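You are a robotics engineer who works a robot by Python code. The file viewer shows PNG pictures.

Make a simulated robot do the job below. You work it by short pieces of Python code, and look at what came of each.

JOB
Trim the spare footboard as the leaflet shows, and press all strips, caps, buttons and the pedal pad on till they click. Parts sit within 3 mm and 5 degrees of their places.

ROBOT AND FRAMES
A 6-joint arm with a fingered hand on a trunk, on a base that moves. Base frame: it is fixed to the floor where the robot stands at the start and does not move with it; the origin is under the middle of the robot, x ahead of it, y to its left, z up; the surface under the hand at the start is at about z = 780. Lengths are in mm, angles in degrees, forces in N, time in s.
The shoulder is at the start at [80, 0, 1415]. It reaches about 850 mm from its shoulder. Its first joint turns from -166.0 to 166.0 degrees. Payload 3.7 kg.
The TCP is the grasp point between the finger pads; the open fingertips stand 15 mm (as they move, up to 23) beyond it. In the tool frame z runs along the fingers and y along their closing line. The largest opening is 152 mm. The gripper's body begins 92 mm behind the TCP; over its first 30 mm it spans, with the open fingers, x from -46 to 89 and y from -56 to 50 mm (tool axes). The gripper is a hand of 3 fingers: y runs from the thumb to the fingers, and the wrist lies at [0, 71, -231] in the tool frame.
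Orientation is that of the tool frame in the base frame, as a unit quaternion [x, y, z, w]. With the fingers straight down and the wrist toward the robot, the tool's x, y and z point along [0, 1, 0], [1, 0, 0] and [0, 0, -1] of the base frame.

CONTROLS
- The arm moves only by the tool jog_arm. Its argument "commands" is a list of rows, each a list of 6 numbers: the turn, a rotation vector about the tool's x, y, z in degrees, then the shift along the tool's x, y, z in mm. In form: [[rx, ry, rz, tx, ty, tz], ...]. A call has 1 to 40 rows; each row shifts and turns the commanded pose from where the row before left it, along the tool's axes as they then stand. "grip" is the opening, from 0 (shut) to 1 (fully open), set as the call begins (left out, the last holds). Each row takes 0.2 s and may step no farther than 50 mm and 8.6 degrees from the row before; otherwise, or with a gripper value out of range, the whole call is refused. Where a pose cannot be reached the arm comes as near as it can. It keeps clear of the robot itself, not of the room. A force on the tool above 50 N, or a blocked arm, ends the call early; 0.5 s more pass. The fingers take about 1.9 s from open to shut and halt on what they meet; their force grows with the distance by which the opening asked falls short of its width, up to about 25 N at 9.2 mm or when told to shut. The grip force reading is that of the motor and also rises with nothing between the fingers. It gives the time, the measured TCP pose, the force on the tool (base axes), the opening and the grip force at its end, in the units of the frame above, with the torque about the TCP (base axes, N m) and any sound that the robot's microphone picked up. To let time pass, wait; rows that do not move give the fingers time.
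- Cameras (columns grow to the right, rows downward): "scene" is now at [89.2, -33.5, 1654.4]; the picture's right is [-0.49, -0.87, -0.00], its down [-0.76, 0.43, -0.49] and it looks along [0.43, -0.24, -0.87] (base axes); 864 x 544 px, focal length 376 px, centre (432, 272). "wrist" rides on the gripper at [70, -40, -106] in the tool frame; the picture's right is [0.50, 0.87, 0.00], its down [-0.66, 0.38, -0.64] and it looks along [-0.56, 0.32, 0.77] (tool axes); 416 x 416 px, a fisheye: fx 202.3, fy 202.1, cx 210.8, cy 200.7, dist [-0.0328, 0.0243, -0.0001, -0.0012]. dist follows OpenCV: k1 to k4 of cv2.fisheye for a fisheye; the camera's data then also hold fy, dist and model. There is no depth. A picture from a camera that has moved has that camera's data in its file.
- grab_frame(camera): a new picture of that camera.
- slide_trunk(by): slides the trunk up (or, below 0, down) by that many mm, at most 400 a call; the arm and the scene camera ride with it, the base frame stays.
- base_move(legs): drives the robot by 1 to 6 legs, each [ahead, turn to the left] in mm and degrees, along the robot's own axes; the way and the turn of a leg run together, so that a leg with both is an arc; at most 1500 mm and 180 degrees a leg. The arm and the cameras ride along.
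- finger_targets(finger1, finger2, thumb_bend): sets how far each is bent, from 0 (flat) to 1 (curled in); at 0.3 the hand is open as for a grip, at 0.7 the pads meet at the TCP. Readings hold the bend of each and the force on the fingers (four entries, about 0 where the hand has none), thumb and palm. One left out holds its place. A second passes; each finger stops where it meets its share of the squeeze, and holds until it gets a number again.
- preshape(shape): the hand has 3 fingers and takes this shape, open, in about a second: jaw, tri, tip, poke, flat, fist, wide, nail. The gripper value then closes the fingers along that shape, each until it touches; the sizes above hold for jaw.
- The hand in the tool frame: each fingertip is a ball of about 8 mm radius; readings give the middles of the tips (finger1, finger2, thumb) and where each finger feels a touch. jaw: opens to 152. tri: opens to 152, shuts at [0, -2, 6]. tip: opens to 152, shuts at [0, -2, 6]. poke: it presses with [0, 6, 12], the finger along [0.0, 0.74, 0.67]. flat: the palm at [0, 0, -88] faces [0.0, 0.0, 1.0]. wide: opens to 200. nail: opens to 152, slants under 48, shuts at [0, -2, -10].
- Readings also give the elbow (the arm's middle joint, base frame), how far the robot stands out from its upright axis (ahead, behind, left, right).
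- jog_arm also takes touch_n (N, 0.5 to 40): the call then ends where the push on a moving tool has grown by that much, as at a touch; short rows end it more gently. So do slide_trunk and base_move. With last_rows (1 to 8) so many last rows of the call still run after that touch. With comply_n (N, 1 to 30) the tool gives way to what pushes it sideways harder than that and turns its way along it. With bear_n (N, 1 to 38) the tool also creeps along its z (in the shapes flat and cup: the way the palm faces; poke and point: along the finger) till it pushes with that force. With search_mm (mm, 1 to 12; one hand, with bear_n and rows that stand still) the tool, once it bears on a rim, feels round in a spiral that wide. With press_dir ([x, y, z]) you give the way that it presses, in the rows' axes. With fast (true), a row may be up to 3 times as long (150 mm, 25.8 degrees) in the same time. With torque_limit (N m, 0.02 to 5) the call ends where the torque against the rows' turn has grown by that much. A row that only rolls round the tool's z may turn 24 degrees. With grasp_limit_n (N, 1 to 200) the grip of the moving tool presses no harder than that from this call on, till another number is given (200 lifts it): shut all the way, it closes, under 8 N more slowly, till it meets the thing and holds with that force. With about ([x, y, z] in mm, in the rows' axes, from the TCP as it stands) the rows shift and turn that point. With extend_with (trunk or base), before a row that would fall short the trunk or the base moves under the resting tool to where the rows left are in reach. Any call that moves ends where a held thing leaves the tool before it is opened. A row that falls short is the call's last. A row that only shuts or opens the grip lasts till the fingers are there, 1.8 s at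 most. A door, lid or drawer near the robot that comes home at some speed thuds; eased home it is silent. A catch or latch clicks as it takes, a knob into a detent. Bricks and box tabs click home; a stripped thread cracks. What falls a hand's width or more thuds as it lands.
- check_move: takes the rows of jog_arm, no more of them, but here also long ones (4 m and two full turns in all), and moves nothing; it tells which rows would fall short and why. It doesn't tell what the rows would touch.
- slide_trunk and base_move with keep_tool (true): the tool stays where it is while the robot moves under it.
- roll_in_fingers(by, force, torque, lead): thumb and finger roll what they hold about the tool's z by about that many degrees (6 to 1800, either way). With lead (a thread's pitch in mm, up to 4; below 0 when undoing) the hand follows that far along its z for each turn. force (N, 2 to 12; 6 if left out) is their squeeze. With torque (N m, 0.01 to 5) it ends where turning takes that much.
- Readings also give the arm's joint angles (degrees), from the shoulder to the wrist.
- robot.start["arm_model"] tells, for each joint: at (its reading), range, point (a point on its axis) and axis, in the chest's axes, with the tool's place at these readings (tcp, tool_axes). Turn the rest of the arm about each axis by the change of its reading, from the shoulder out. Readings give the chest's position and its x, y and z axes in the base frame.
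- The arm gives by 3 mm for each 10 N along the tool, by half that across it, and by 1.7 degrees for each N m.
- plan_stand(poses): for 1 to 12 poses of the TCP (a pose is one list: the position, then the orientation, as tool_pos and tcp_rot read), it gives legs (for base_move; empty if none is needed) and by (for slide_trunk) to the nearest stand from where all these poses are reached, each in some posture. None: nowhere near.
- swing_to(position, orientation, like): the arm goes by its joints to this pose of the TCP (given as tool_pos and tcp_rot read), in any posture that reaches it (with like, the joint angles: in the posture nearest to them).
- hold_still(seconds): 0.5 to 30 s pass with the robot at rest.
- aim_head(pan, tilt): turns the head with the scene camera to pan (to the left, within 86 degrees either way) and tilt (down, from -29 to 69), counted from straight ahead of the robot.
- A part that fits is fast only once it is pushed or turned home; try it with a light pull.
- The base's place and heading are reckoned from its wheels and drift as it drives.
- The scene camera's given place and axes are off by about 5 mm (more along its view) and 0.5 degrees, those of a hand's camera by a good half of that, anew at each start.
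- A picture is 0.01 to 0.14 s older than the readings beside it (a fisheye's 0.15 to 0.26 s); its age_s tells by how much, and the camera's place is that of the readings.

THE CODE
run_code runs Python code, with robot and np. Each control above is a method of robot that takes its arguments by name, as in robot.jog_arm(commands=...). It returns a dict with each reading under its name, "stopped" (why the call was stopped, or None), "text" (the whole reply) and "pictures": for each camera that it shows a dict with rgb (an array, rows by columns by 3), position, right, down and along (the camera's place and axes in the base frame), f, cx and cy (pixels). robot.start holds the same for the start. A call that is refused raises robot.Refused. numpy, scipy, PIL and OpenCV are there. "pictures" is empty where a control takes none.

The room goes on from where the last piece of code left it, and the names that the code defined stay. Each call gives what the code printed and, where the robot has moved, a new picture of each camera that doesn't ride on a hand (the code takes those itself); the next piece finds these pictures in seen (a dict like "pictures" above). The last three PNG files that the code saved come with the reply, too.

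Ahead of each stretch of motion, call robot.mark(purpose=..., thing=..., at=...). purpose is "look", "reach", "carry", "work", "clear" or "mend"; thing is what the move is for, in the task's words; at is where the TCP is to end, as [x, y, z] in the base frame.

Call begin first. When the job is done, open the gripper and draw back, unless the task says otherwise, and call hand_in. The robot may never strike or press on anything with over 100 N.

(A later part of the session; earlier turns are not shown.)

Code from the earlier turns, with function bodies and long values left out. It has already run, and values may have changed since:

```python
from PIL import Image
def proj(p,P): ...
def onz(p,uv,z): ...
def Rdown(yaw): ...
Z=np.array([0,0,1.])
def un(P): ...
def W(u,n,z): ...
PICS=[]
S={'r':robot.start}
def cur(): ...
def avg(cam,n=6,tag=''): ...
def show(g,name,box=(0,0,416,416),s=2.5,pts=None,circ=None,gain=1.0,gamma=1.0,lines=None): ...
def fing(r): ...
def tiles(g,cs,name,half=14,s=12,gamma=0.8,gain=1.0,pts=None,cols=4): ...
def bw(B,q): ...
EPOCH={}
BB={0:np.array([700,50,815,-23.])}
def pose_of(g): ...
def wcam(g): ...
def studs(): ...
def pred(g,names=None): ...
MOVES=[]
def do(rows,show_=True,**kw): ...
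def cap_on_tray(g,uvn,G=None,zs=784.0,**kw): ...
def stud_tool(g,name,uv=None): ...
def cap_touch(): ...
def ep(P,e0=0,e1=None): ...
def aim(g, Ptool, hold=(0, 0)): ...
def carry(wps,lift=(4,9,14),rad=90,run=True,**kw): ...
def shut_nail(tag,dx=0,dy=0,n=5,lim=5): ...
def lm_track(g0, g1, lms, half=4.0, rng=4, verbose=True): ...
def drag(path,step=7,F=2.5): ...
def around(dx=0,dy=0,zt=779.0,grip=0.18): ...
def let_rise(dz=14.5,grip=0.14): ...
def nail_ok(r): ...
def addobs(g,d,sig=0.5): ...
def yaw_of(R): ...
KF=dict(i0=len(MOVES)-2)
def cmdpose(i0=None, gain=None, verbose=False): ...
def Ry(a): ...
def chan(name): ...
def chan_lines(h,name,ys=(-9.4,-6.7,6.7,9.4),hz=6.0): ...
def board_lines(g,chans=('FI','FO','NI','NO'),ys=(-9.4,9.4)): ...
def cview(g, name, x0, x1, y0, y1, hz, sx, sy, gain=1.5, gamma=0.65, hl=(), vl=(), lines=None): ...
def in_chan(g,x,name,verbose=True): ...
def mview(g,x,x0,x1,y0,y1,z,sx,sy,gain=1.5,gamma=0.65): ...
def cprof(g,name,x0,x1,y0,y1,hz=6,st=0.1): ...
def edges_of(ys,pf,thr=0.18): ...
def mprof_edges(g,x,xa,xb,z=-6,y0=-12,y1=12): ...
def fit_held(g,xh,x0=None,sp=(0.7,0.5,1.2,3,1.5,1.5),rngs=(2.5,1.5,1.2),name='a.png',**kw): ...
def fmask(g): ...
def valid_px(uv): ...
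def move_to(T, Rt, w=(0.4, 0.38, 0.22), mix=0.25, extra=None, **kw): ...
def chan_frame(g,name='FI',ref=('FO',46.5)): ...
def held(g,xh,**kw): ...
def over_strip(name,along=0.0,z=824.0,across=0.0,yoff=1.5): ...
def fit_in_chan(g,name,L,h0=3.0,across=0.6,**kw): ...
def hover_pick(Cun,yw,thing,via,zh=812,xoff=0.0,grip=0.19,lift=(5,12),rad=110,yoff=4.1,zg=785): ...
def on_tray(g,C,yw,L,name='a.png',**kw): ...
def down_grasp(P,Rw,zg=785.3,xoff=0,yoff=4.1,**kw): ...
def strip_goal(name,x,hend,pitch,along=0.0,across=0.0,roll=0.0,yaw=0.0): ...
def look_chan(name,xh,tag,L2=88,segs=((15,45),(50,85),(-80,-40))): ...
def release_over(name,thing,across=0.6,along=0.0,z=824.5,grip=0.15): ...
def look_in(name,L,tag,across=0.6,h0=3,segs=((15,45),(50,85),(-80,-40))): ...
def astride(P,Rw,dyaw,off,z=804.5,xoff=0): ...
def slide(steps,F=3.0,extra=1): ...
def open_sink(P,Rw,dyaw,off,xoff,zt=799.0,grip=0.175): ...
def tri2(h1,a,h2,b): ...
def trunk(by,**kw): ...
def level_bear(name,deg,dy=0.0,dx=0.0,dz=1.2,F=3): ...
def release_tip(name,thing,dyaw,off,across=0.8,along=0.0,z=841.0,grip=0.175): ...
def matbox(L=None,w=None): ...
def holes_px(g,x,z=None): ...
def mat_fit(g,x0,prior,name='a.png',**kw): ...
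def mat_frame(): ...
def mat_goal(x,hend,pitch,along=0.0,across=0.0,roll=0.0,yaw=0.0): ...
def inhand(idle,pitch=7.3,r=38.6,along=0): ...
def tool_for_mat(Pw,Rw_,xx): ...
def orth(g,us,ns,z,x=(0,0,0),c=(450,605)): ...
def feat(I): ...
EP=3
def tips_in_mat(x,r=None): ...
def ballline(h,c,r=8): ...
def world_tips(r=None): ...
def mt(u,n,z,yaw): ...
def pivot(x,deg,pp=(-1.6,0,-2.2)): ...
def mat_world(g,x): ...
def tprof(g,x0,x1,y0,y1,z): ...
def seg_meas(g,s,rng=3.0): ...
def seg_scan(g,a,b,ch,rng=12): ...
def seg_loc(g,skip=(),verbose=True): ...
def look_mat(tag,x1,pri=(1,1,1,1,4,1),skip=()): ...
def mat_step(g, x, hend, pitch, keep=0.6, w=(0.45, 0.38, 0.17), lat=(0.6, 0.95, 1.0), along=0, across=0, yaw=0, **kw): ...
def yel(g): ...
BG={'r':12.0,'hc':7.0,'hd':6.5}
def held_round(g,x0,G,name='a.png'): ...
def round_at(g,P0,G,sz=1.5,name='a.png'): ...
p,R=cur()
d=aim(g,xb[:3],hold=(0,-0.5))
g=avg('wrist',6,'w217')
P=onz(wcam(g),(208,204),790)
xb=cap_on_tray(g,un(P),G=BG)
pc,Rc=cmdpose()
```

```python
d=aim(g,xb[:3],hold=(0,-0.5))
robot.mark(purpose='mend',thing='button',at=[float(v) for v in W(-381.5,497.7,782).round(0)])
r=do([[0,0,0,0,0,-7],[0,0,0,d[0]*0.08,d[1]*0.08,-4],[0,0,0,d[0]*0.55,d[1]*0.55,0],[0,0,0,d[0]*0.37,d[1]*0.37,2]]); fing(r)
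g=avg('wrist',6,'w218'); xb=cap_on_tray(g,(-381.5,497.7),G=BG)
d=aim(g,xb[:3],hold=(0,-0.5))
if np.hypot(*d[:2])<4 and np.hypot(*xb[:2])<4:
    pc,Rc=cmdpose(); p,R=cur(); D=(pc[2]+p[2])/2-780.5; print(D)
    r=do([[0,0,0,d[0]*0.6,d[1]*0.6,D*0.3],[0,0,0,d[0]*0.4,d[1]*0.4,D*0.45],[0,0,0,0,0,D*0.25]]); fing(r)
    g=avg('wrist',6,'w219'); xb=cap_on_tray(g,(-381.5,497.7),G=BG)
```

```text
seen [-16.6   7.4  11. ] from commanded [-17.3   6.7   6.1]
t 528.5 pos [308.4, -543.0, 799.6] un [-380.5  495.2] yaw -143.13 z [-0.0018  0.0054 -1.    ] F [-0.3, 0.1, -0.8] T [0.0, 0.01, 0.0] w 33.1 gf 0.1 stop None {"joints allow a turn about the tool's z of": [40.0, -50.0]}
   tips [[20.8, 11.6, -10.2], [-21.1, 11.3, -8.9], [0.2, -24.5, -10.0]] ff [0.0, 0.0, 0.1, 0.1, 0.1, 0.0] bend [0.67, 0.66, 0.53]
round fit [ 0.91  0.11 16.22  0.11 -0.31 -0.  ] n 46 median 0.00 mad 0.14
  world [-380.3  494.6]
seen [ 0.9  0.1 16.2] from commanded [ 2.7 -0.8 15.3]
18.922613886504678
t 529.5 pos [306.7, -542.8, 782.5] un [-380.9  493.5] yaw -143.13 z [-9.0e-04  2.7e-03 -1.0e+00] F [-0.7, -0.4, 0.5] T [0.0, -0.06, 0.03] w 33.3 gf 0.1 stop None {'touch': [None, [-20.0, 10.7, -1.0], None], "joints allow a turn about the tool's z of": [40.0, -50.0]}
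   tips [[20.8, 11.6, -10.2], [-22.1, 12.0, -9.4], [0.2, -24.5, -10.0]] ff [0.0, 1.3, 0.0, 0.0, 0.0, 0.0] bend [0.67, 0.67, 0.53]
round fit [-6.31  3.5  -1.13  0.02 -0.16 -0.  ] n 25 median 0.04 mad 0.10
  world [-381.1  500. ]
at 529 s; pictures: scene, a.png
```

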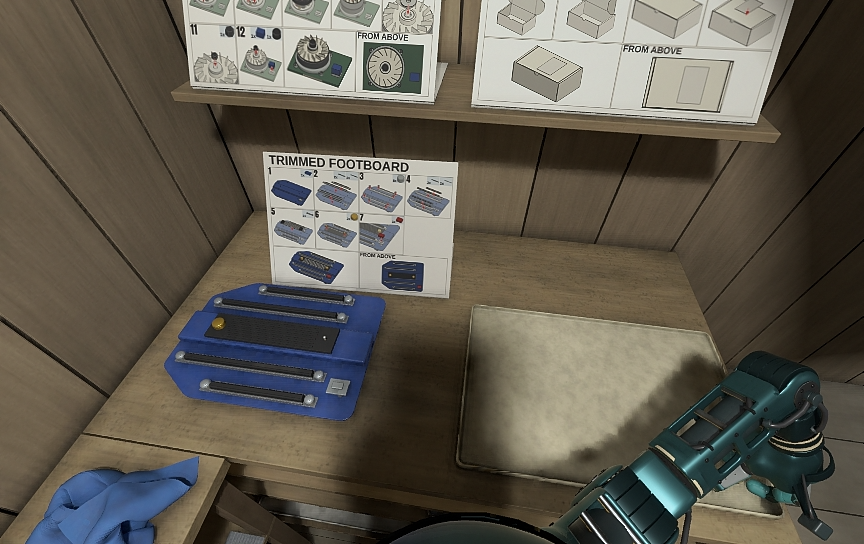

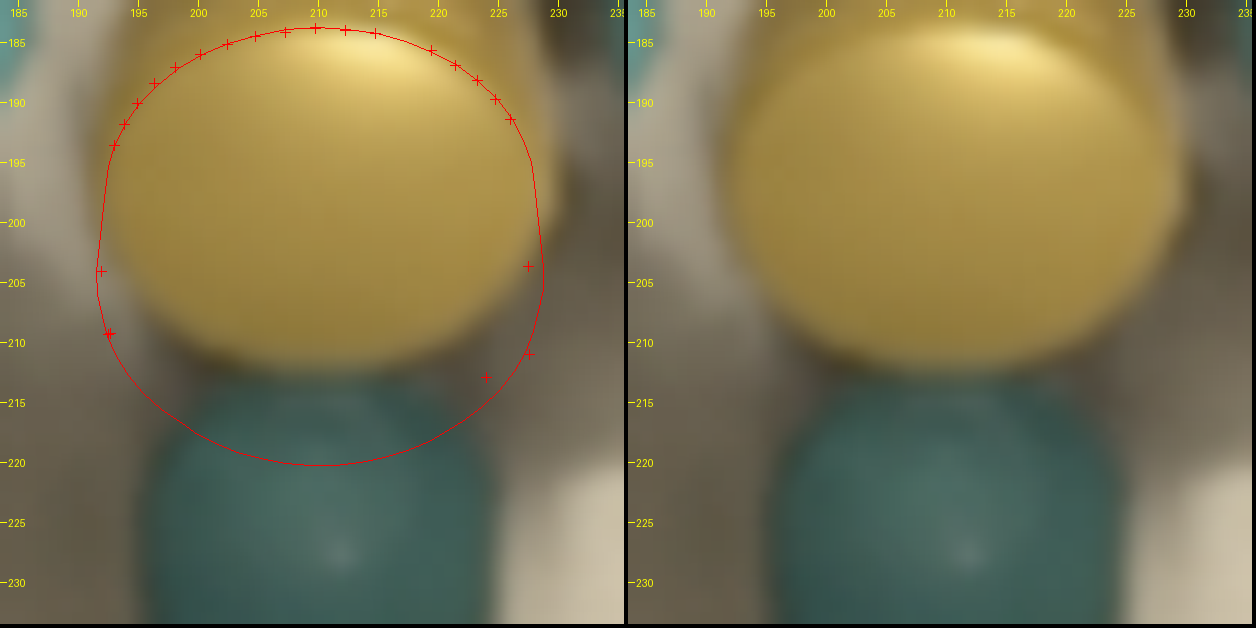

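```python
r=shut_nail('',0,0); ok=nail_ok(r); print(ok,cap_touch().round(1))
ST=studs(); TR_=ST['CR']*[1,1,0]+Z*861; RR_=Rdown(-22)
if ok:
    robot.mark(purpose='carry',thing='button',at=[float(v) for v in (ST['CR']*[1,1,0]+Z*829).round(0)])
    wps=[(W(-340,520,835),Rdown(-133)),(W(-100,615,850),Rdown(-88)),(W(170,632,864),Rdown(-42)),(TR_,RR_)]
    carry(wps,rad=130,run=False)
    g=avg('wrist',6,'w220'); xh=held_round(g,[0,-0.5,-2.6,0,0,0],BG)
```

```text
t 531.2 pos [305.2, -542.7, 782.4] un [-381.4  492.1] yaw -143.08 z [-1.8e-03  9.0e-04 -1.0e+00] F [1.3, -0.7, 3.0] T [0.03, -0.02, -0.02] w 21.0 gf 5.0 stop None {'mean force': [-0.08, -0.21, 1.99], 'touch': [[12.2, 5.7, -9.8], [-10.1, 6.7, -9.4], [0.1, -14.2, -9.0]], "joints allow a turn about the tool's z of": [50.0, -50.0]}
   tips [[15.5, 8.8, -9.8], [-14.2, 7.6, -11.1], [0.5, -18.7, -11.6]] ff [4.9, 5.1, 0.1, 0.0, 4.3, 0.1] bend [0.71, 0.72, 0.56]
True [ 0.7 -1. ]
max err 0.0 J6min -110 J7 -154..-118 J4min 73 elbow zmin 902 (n 383)
[[-365, 504, 819], [-336, 519, 830], [-299, 536, 836], [-261, 551, 840], [-223, 566, 842], [-184, 581, 845], [-145, 593, 847], [-106, 603, 849], [-65, 612, 852], [-25, 618, 854], [16, 622, 856], [57, 625, 858], [98, 626, 860], [139, 627, 861], [180, 626, 862], [221, 623, 863], [262, 618, 862], [302, 611, 862], [330, 607, 861], [345, 605, 861]]
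round fit [ 0.81 -0.56 -2.93 -0.24 -0.39 -0.05] n 18 median -0.13 mad 0.19
at 531 s; pictures: scene, a.png
```

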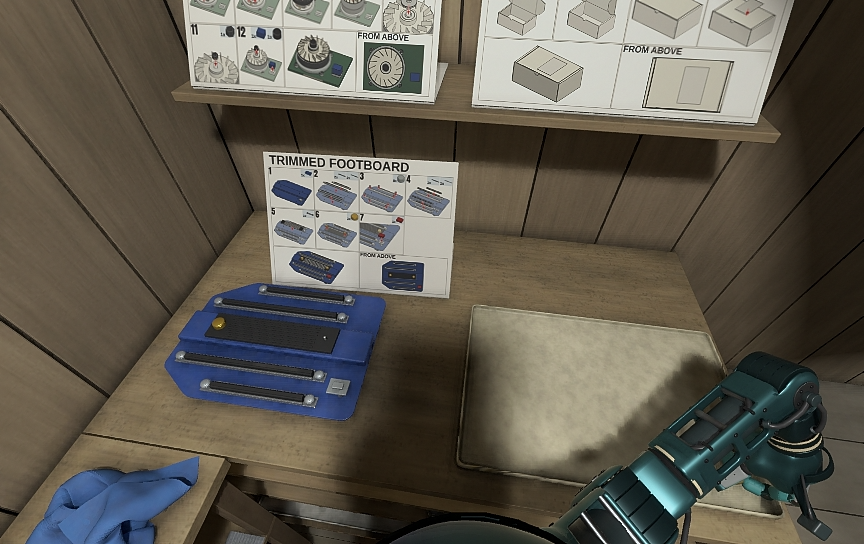

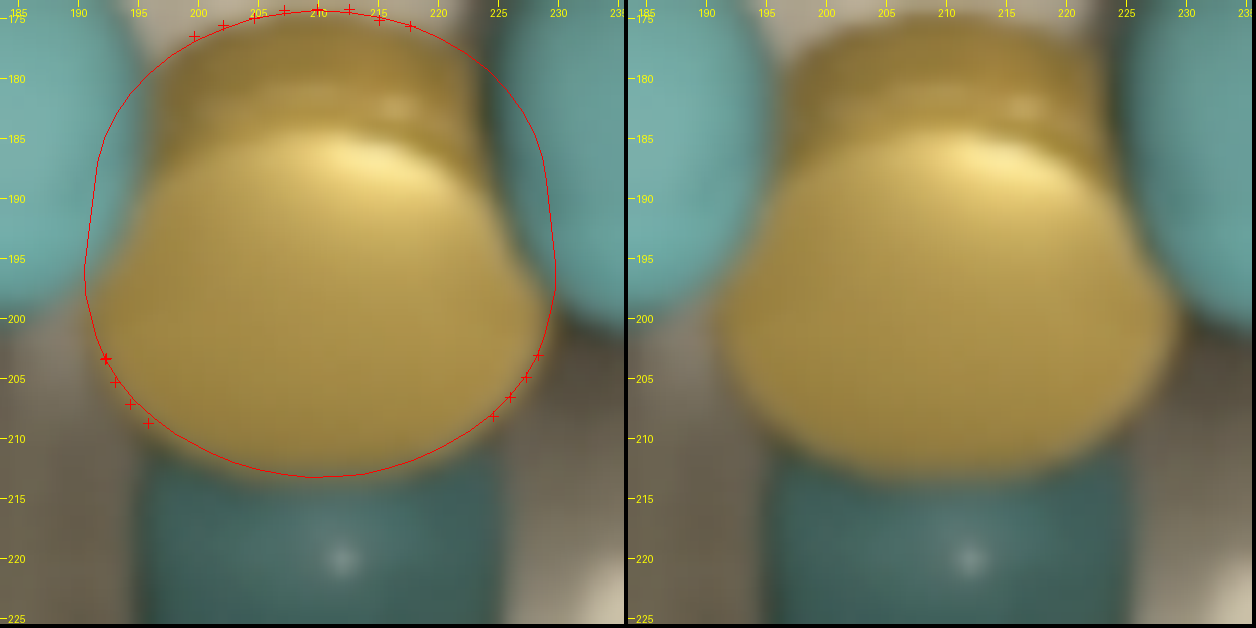

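```python
r=carry(wps,rad=130,extra=[[0]*6])
g=avg('wrist',8,'w221'); xh=held_round(g,xh,BG); pr=pred(g); stud_tool(g,'CR')
show(g,'b.png',s=2.3,gamma=0.7,lines=board_lines(g)); tiles(g,[pr['CR']],'c.png',half=18,s=16,gamma=0.6,pts=[pr['CR']])
```

```text
max err 0.0 J6min -110 J7 -154..-118 J4min 73 elbow zmin 902 (n 383)
[[-365, 504, 819], [-336, 519, 830], [-299, 536, 836], [-261, 551, 840], [-223, 566, 842], [-184, 581, 845], [-145, 593, 847], [-106, 603, 849], [-65, 612, 852], [-25, 618, 854], [16, 622, 856], [57, 625, 858], [98, 626, 860], [139, 627, 861], [180, 626, 862], [221, 623, 863], [262, 618, 862], [302, 611, 862], [330, 607, 861], [345, 605, 861]]
t 536.5 pos [688.2, 81.9, 856.2] un [342.9 602.3] yaw -22.02 z [-0.0022  0.0033 -1.    ] F [-0.4, -0.2, -0.5] T [0.03, 0.0, -0.01] w 20.3 gf 5.0 stop None {'touch': [[10.5, 6.2, -10.8], [-9.2, 7.0, -9.2], [-0.5, -12.8, -10.7]], "joints allow a turn about the tool's z of": [40.0, -20.0]}
   tips [[15.5, 8.8, -9.8], [-14.4, 7.8, -10.1], [-0.4, -18.9, -9.7]] ff [3.6, 3.7, 0.0, 0.1, 3.7, 0.1] bend [0.71, 0.72, 0.56]
round fit [ 0.77 -1.11 -3.27 -0.35 -0.67 -0.03] n 19 median -0.17 mad 0.18
stud in tool [-1.33 -3.   18.38]
at 536 s; pictures: scene, a.png, b.png, c.png
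```

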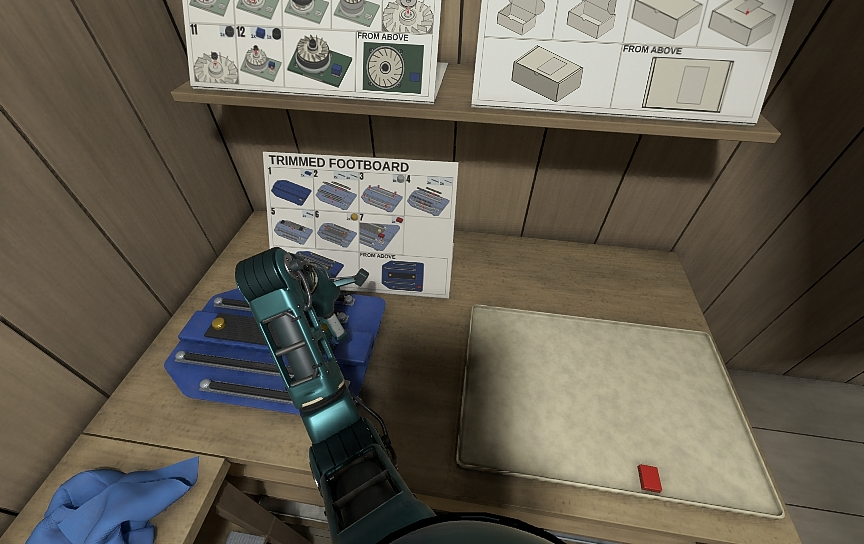

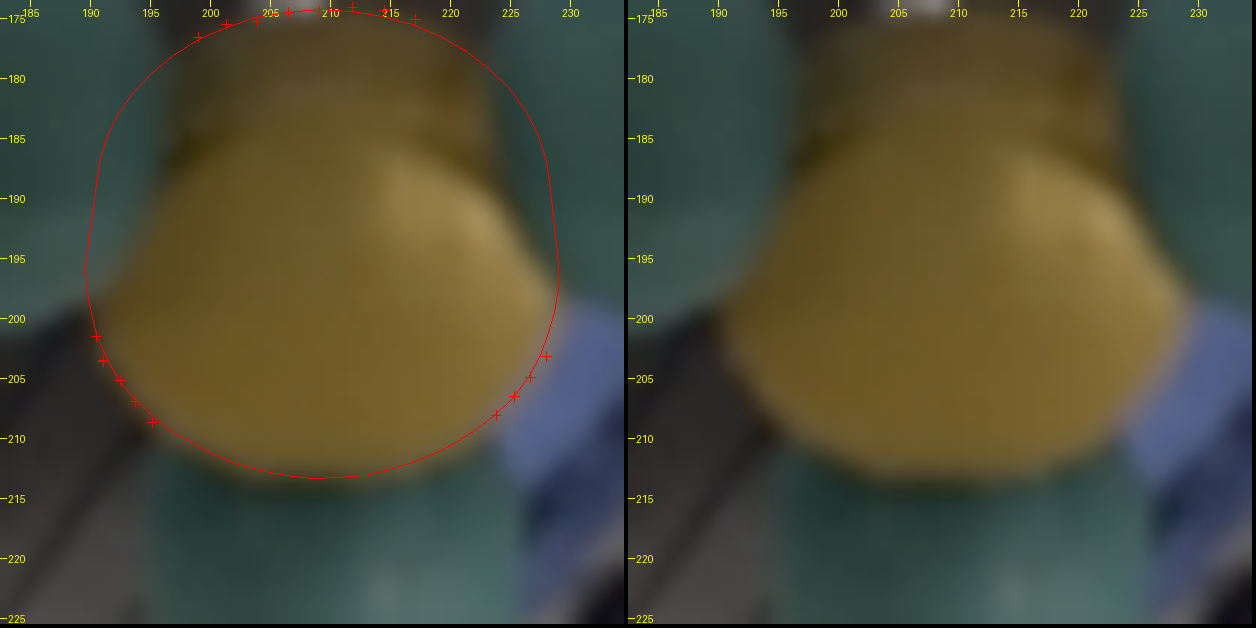

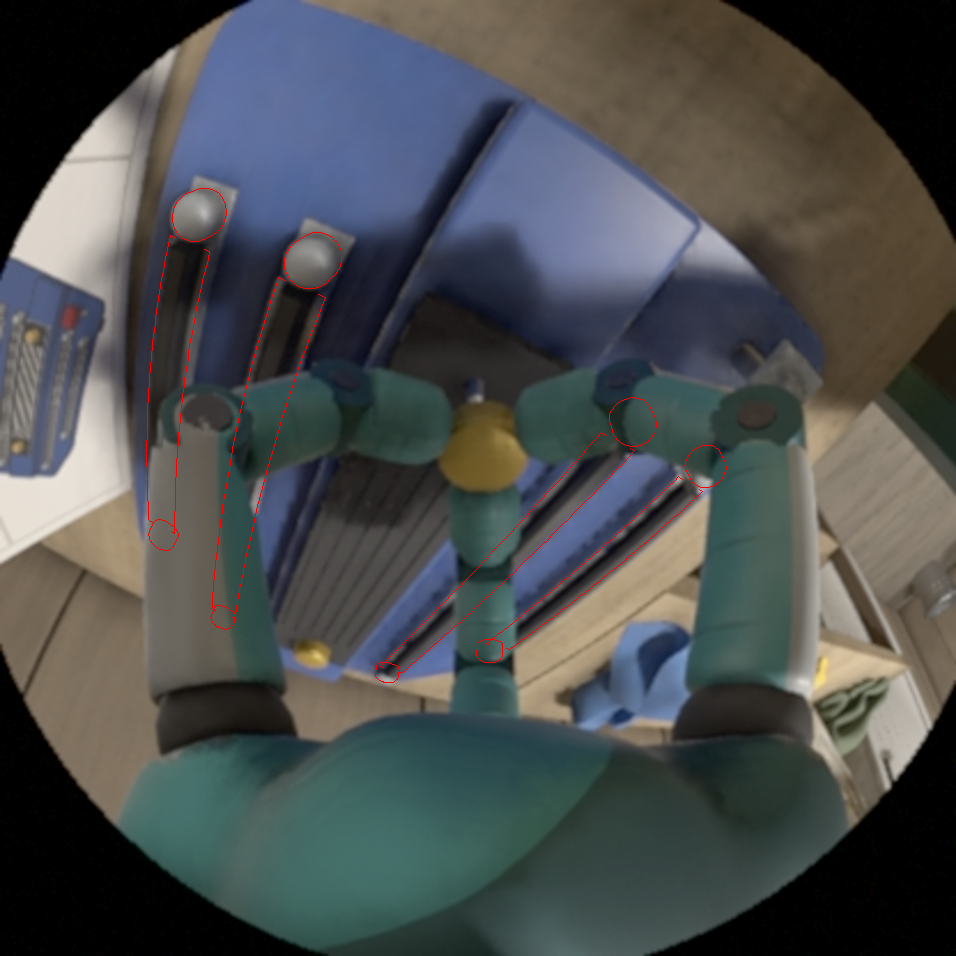

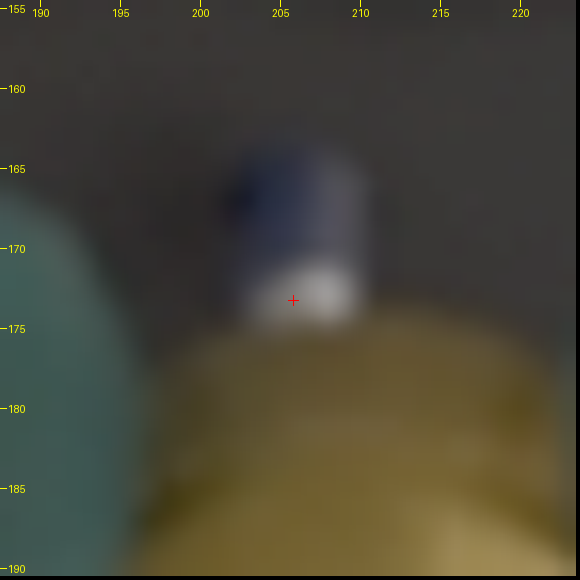

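```python
KF['i0']=len(MOVES)-1
addobs(g,{'CR':(206.3,173.6,0.45)}); gA=g
ST=studs(); p,R=pose_of(g); hold=np.array([0.5,-1.0,-3.0])
T=ST['CR']*[1,1,0]+Z*(840.3+2.5)-R@hold; d=R.T@(T-p); print(d.round(1))
r=do([[0,0,0,d[0]*.55,d[1]*.55,d[2]*.35],[0,0,0,d[0]*.35,d[1]*.35,d[2]*.43],[0,0,0,d[0]*.1,d[1]*.1,d[2]*.22],[0]*6]); fing(r)
g=avg('wrist',8,'w222'); xh=held_round(g,xh,BG)
lms={'FOR':(proj(wcam(gA),ST['FOR']),814),'FIR':(proj(wcam(gA),ST['FIR']),814),'t1':((228,44),822),'t2':((304,98),822),'corner':((186.5,128.5),829.5),'btn':((135,284),838)}
lm_track(gA,g,lms,half=7); stud_tool(g,'CR')
h=wcam(g); ring=ST['CR']*[1,1,0]+np.array([[3*np.cos(a),3*np.sin(a),829.5] for a in np.linspace(0,2*np.pi,24)])
tiles(g,[(208,180)],'c.png',half=22,s=16,gamma=0.5,gain=1.5,pts=[proj(h,ring)])
```

```text
board shift [-0.21  0.36  0.32  0.01]
res {'CR': [-0.0, -0.0]} DP [ 0.18 -0.1  -0.07 -0.   -0.   -0.  ]
[-1.9 -1.6 16.3]
t 537.8 pos [691.6, 83.4, 841.4] un [345.6 604.8] yaw -22.02 z [-0.0022  0.0033 -1.    ] F [-0.1, 0.4, 0.2] T [-0.03, -0.03, -0.02] w 20.4 gf 5.0 stop None {'touch': [[10.4, 6.0, -11.0], [-9.1, 5.8, -10.0], [-0.6, -13.3, -10.3]], "joints allow a turn about the tool's z of": [40.0, -20.0]}
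   tips [[15.5, 8.8, -9.8], [-14.4, 7.8, -10.1], [-0.4, -18.9, -9.7]] ff [3.6, 3.5, 0.0, 0.0, 3.9, 0.0] bend [0.71, 0.72, 0.56]
round fit [ 0.9  -1.19 -3.71 -0.5  -1.11 -0.04] n 15 median -0.26 mad 0.26
FOR q 0.99 [ 2.25 -0.25]
FIR q 0.98 [3.25 0.  ]
t1 q 0.97 [0.75 0.5 ]
t2 q 0.98 [-0.5  0. ]
corner q 0.95 [ 0.75 -0.75]
btn q 0.99 [ 1. -1.]
DP [ 0.74 -0.23  1.86  0.   -0.06 -0.06] res [-0.1 -0.  -1.4 -0.4 -0.1  0.3  0.1 -0.1  0.6  0.1 -0.1  0. ]
stud in tool [1.57 0.39 5.8 ]
at 538 s; pictures: scene, a.png, c.png
```

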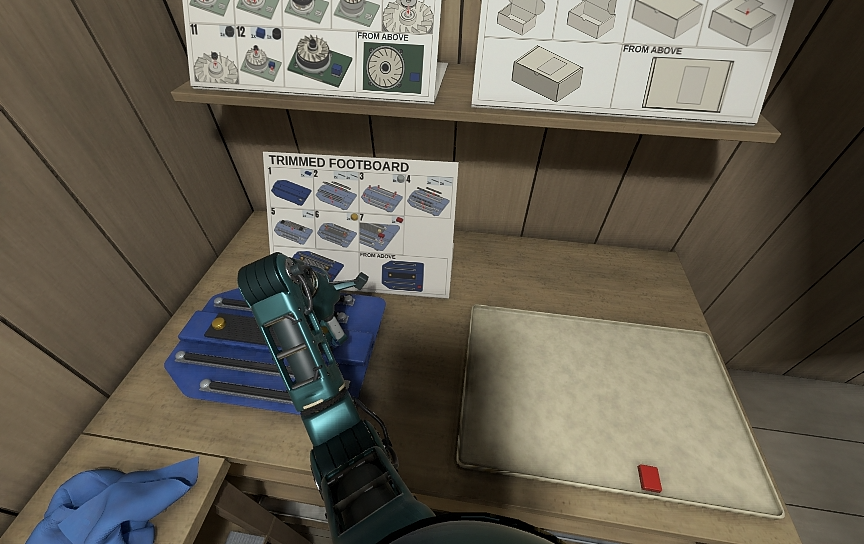

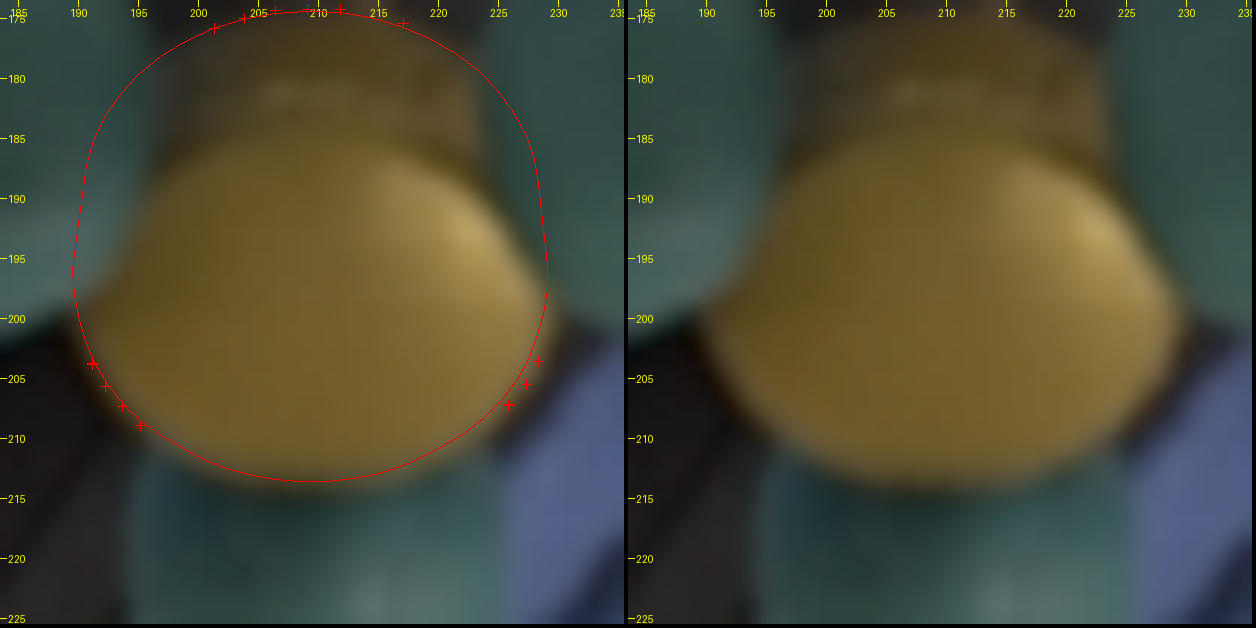

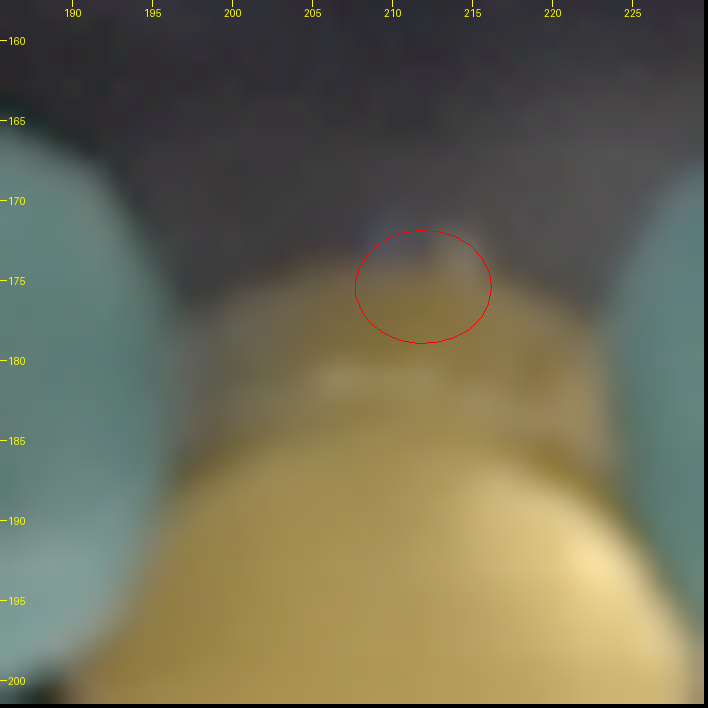

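```python
r=do([[0,0,0,0.75,1.0,2.5]]+[[0]*6]*6,bear_n=4); fing(r)
g=avg('wrist',8,'w223'); lm_track(gA,g,lms,half=7,rng=5); stud_tool(g,'CR'); xh2=held_round(g,xh,BG)
```

```text
t 539.7 pos [692.3, 84.1, 829.7] un [346.5 605.2] yaw -22.02 z [-6.0e-04  4.4e-03 -1.0e+00] F [-0.1, -0.5, 0.8] T [0.04, 0.01, 0.03] w 20.2 gf 5.1 stop None {'mean force': [0.01, 0.03, 0.17], 'touch': [[11.3, 6.7, -11.6], [-11.3, 6.2, -7.2], [-0.4, -13.2, -11.1]], "joints allow a turn about the tool's z of": [50.0, -20.0]}
   tips [[15.5, 8.8, -9.8], [-14.4, 7.8, -10.1], [-0.2, -18.7, -11.1]] ff [3.7, 5.7, 0.0, 0.0, 4.3, 0.0] bend [0.71, 0.72, 0.56]
FOR q 0.77 [1. 1.]
FIR q 0.99 [-1.   -0.75]
t1 q 0.97 [-3.25  1.  ]
t2 q 0.96 [-2.    0.25]
corner q 0.93 [-2.5  -1.25]
btn q 0.99 [0.25 0.  ]
DP [-1.11 -0.61  0.99 -0.11 -0.19 -0.13] res [-1.  -0.2  0.1  1.2  0.3 -0.2 -0.5 -0.5  0.5  1.3 -0.5 -0.4]
stud in tool [ 1.11 -1.   -7.17] 
round fit [ 1.47 -0.95 -3.98 -0.59 -1.32 -0.15] n 15 median -0.12 mad 0.12
at 540 s; pictures: scene, a.png
```

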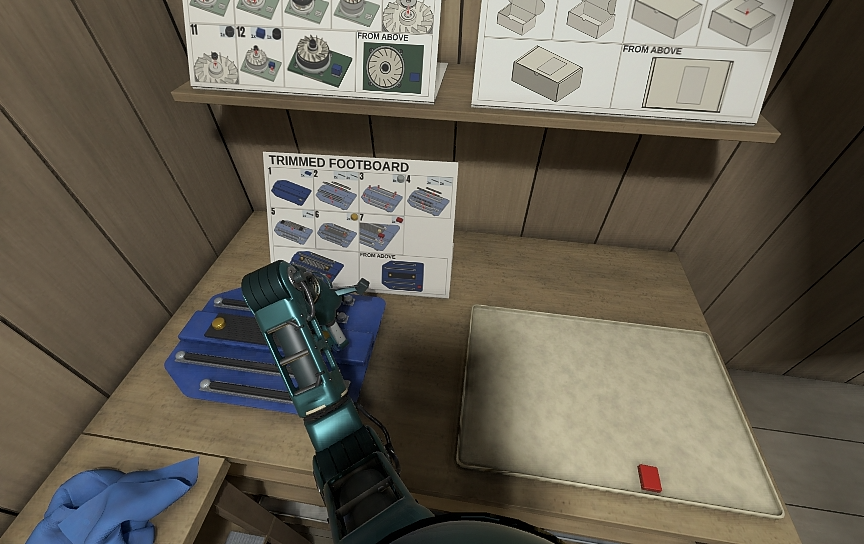

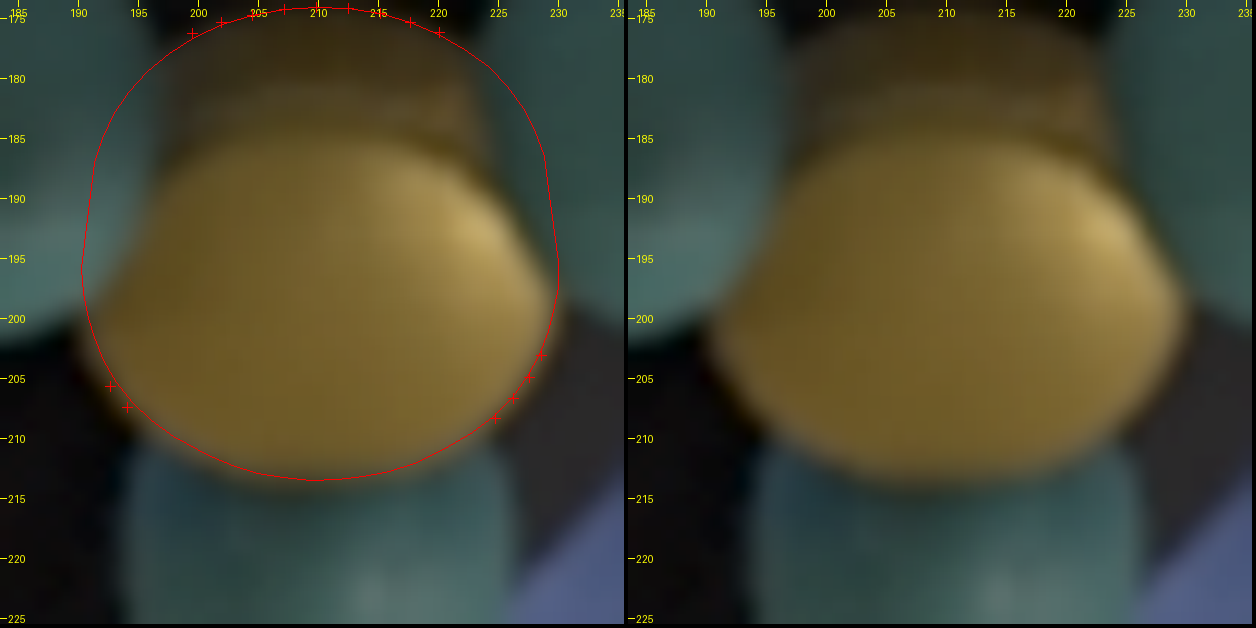

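```python
p,R=cur(); robot.mark(purpose='work',thing='button',at=[float(v) for v in (p+Z*10).round(0)])
r=let_rise(19,grip=0.185)
g=avg('wrist',8,'w224'); xb=round_at(g,ST['CR']*[1,1,0]+Z*832,BG,1.0); print(un(ST['CR']))
if S['r']['tool_pos'][2]>845 and np.hypot(*xb[:2])<3.5:
    r=do([[0,0,0,0.5*xb[0],0.5*(xb[1]+1),0]]+[[0]*6]*10,bear_n=22,grip=0,grasp_limit_n=12); fing(r); print(r.get('heard'))
```

```text
t 541.5 pos [689.7, 84.2, 848.8] un [345.6 602.8] yaw -22.02 z [-5.0e-04 -2.8e-03 -1.0e+00] F [0.5, -0.2, -0.7] T [-0.02, -0.02, -0.05] w 27.1 gf 0.1 stop None {"joints allow a turn about the tool's z of": [40.0, -20.0]}
   tips [[19.1, 10.9, -8.8], [-19.0, 10.3, -9.8], [-0.5, -21.8, -10.1]] ff [0.1, 0.0, 0.0, 0.0, 0.0, 0.0] bend [0.69, 0.68, 0.54]
round fit [ 2.39 -1.63 13.83 -0.03 -0.22 -0.  ] n 36 median -0.11 mad 0.12
  world [343.4 604.3] 835.2
[344.67226921 604.46364289]
t 543.8 pos [691.6, 83.7, 839.7] un [345.9 604.7] yaw -21.92 z [ 0.0111 -0.0022 -0.9999] F [-4.1, 0.7, 23.9] T [-0.01, 0.08, 0.01] w 0.2 gf 12.3 stop None {'mean force': [-0.93, 0.75, 7.05], 'touch': [[3.3, 2.4, -5.9], [-3.3, 2.1, -5.0], None], "joints allow a turn about the tool's z of": [50.0, -20.0], 'heard': 'snap'}
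   tips [[4.9, 3.0, -10.2], [-6.3, 3.6, -10.3], [0.3, -7.1, -11.5]] ff [32.3, 32.0, 0.1, 0.0, 0.0, 0.0] bend [0.76, 0.75, 0.9]
snap
at 544 s; pictures: scene, a.png
```

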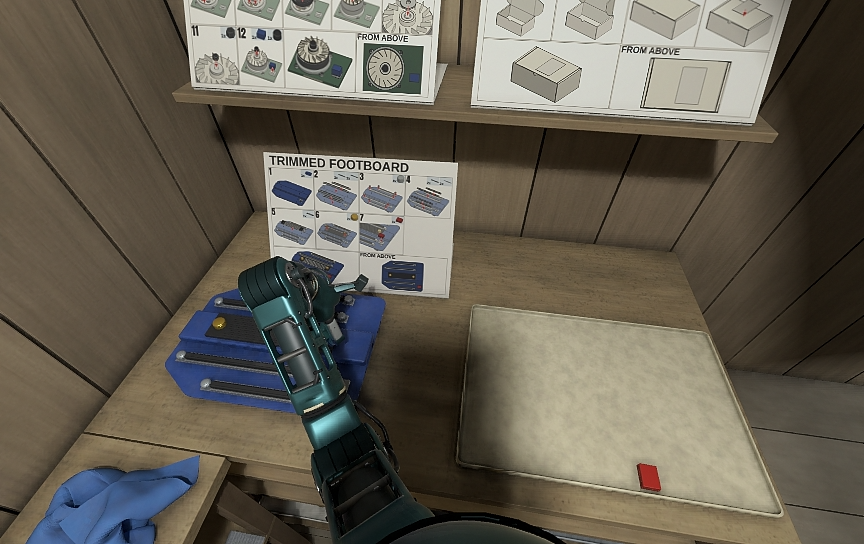

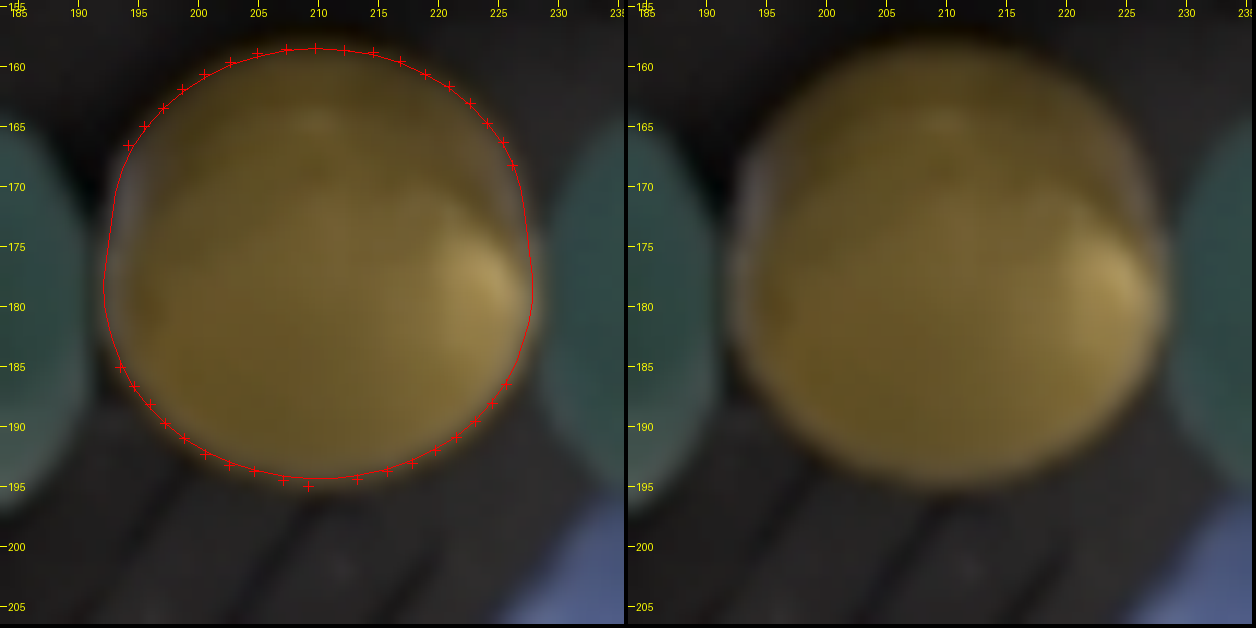

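```python
byt={x['tag']:x for x in PICS}
def boxm(L,w,t):
    pr=[(-w/2,0),(w/2,0),(w/2,-t),(-w/2,-t)]; n=4
    V=np.array([(sx*L/2,y,z) for sx in (-1,1) for y,z in pr]); F=[list(range(n)),list(range(n,2*n))]+[[i,(i+1)%n,n+(i+1)%n,n+i] for i in range(n)]
    return V,F
ims=[]
for tag in ('w214','w215','w218','w219'):
    g_=byt[tag]; uv=proj(wcam(g_),W(-245,463,789)); ims.append(tiles(g_,[uv],None,half=28,s=7,gamma=0.7,pts=[uv]))
Bk=bw(BB[EP],np.array([-49.7,-94.4,0])); Bk[2]=837; print(un(Bk))
for tag in ('w197','w199','w202','w221'):
    g_=byt[tag]; uv=proj(wcam(g_),Bk); ims.append(tiles(g_,[uv],None,half=28,s=7,gamma=0.7,pts=[uv]))
O=Image.new('RGB',(4*396,2*396))
for i,I in enumerate(ims): O.paste(I,((i%4)*396,(i//4)*396))
O.save('a.png')
g_=byt['w105']; print(EPOCH.get(g_['id']),g_['base']); 
for e_ in (0,1):
    uv=proj(wcam(g_),ep(Bk,3,e_)); print(uv)
show(g_,'b.png',s=2.3,gamma=0.7,pts=[uv])
```

```text
[284.71471216 510.94083343]
1 [79.6, -109.3, -33.6]
[167.45067186 105.52107278]
[180.01990366 113.82747093]
at 544 s; pictures: a.png, b.png
```

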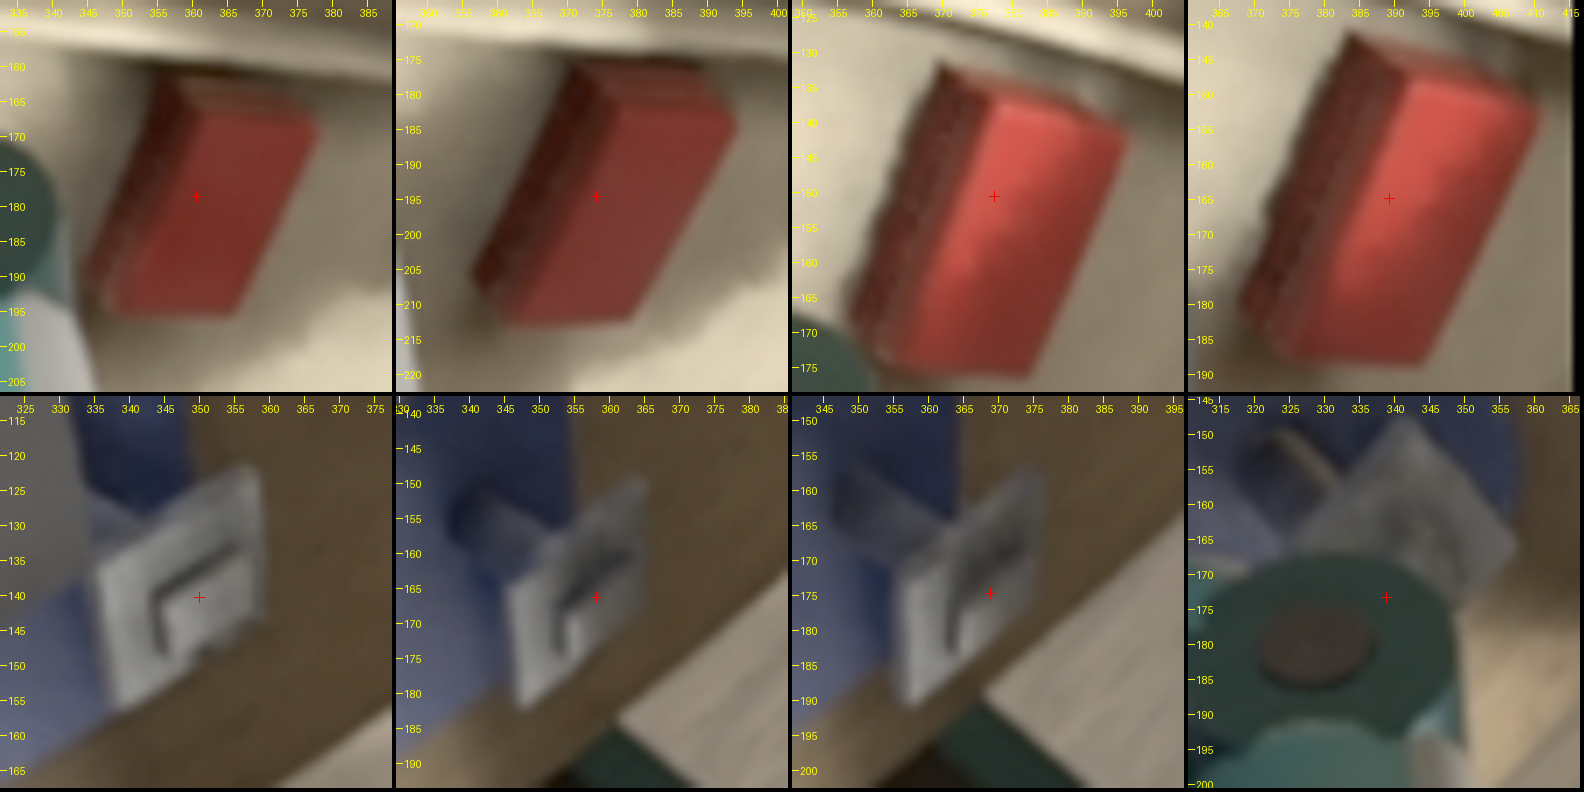

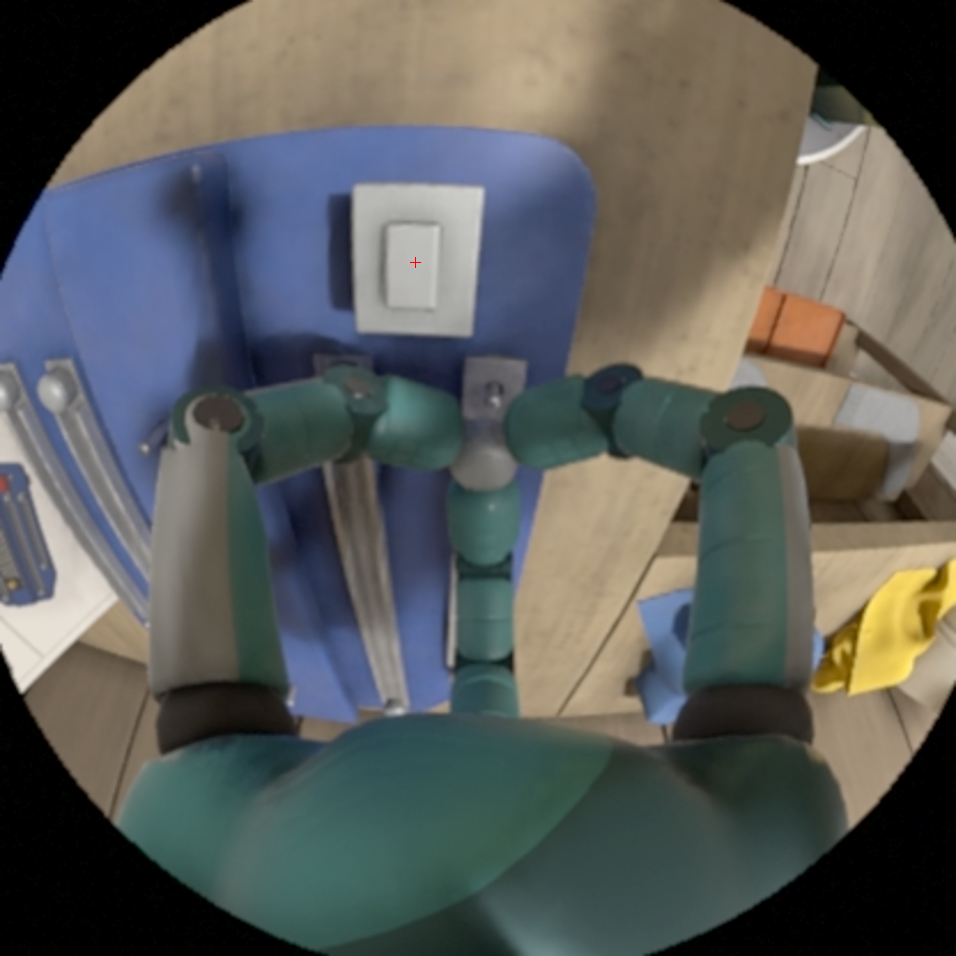

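```python
tiles(byt['w105'],[(181,113)],'a.png',half=40,s=13,gamma=1.0)
ims=[tiles(byt[t],[c],None,half=22,s=12,gamma=0.7,gain=1.5) for t,c in (('w197',(348,139)),('w199',(355,165)),('w202',(366,173)),('w221',(341,162)))]
ims+=[tiles(byt['s17'],[(338,387)],None,half=22,s=12),tiles(byt['s14'],[(395,408)],None,half=22,s=12)]
O=Image.new('RGB',(3*532,2*532))
for i,I in enumerate(ims): O.paste(I,((i%3)*532,(i//3)*532))
O.save('b.png')
```

```text
at 544 s; pictures: a.png, b.png
```

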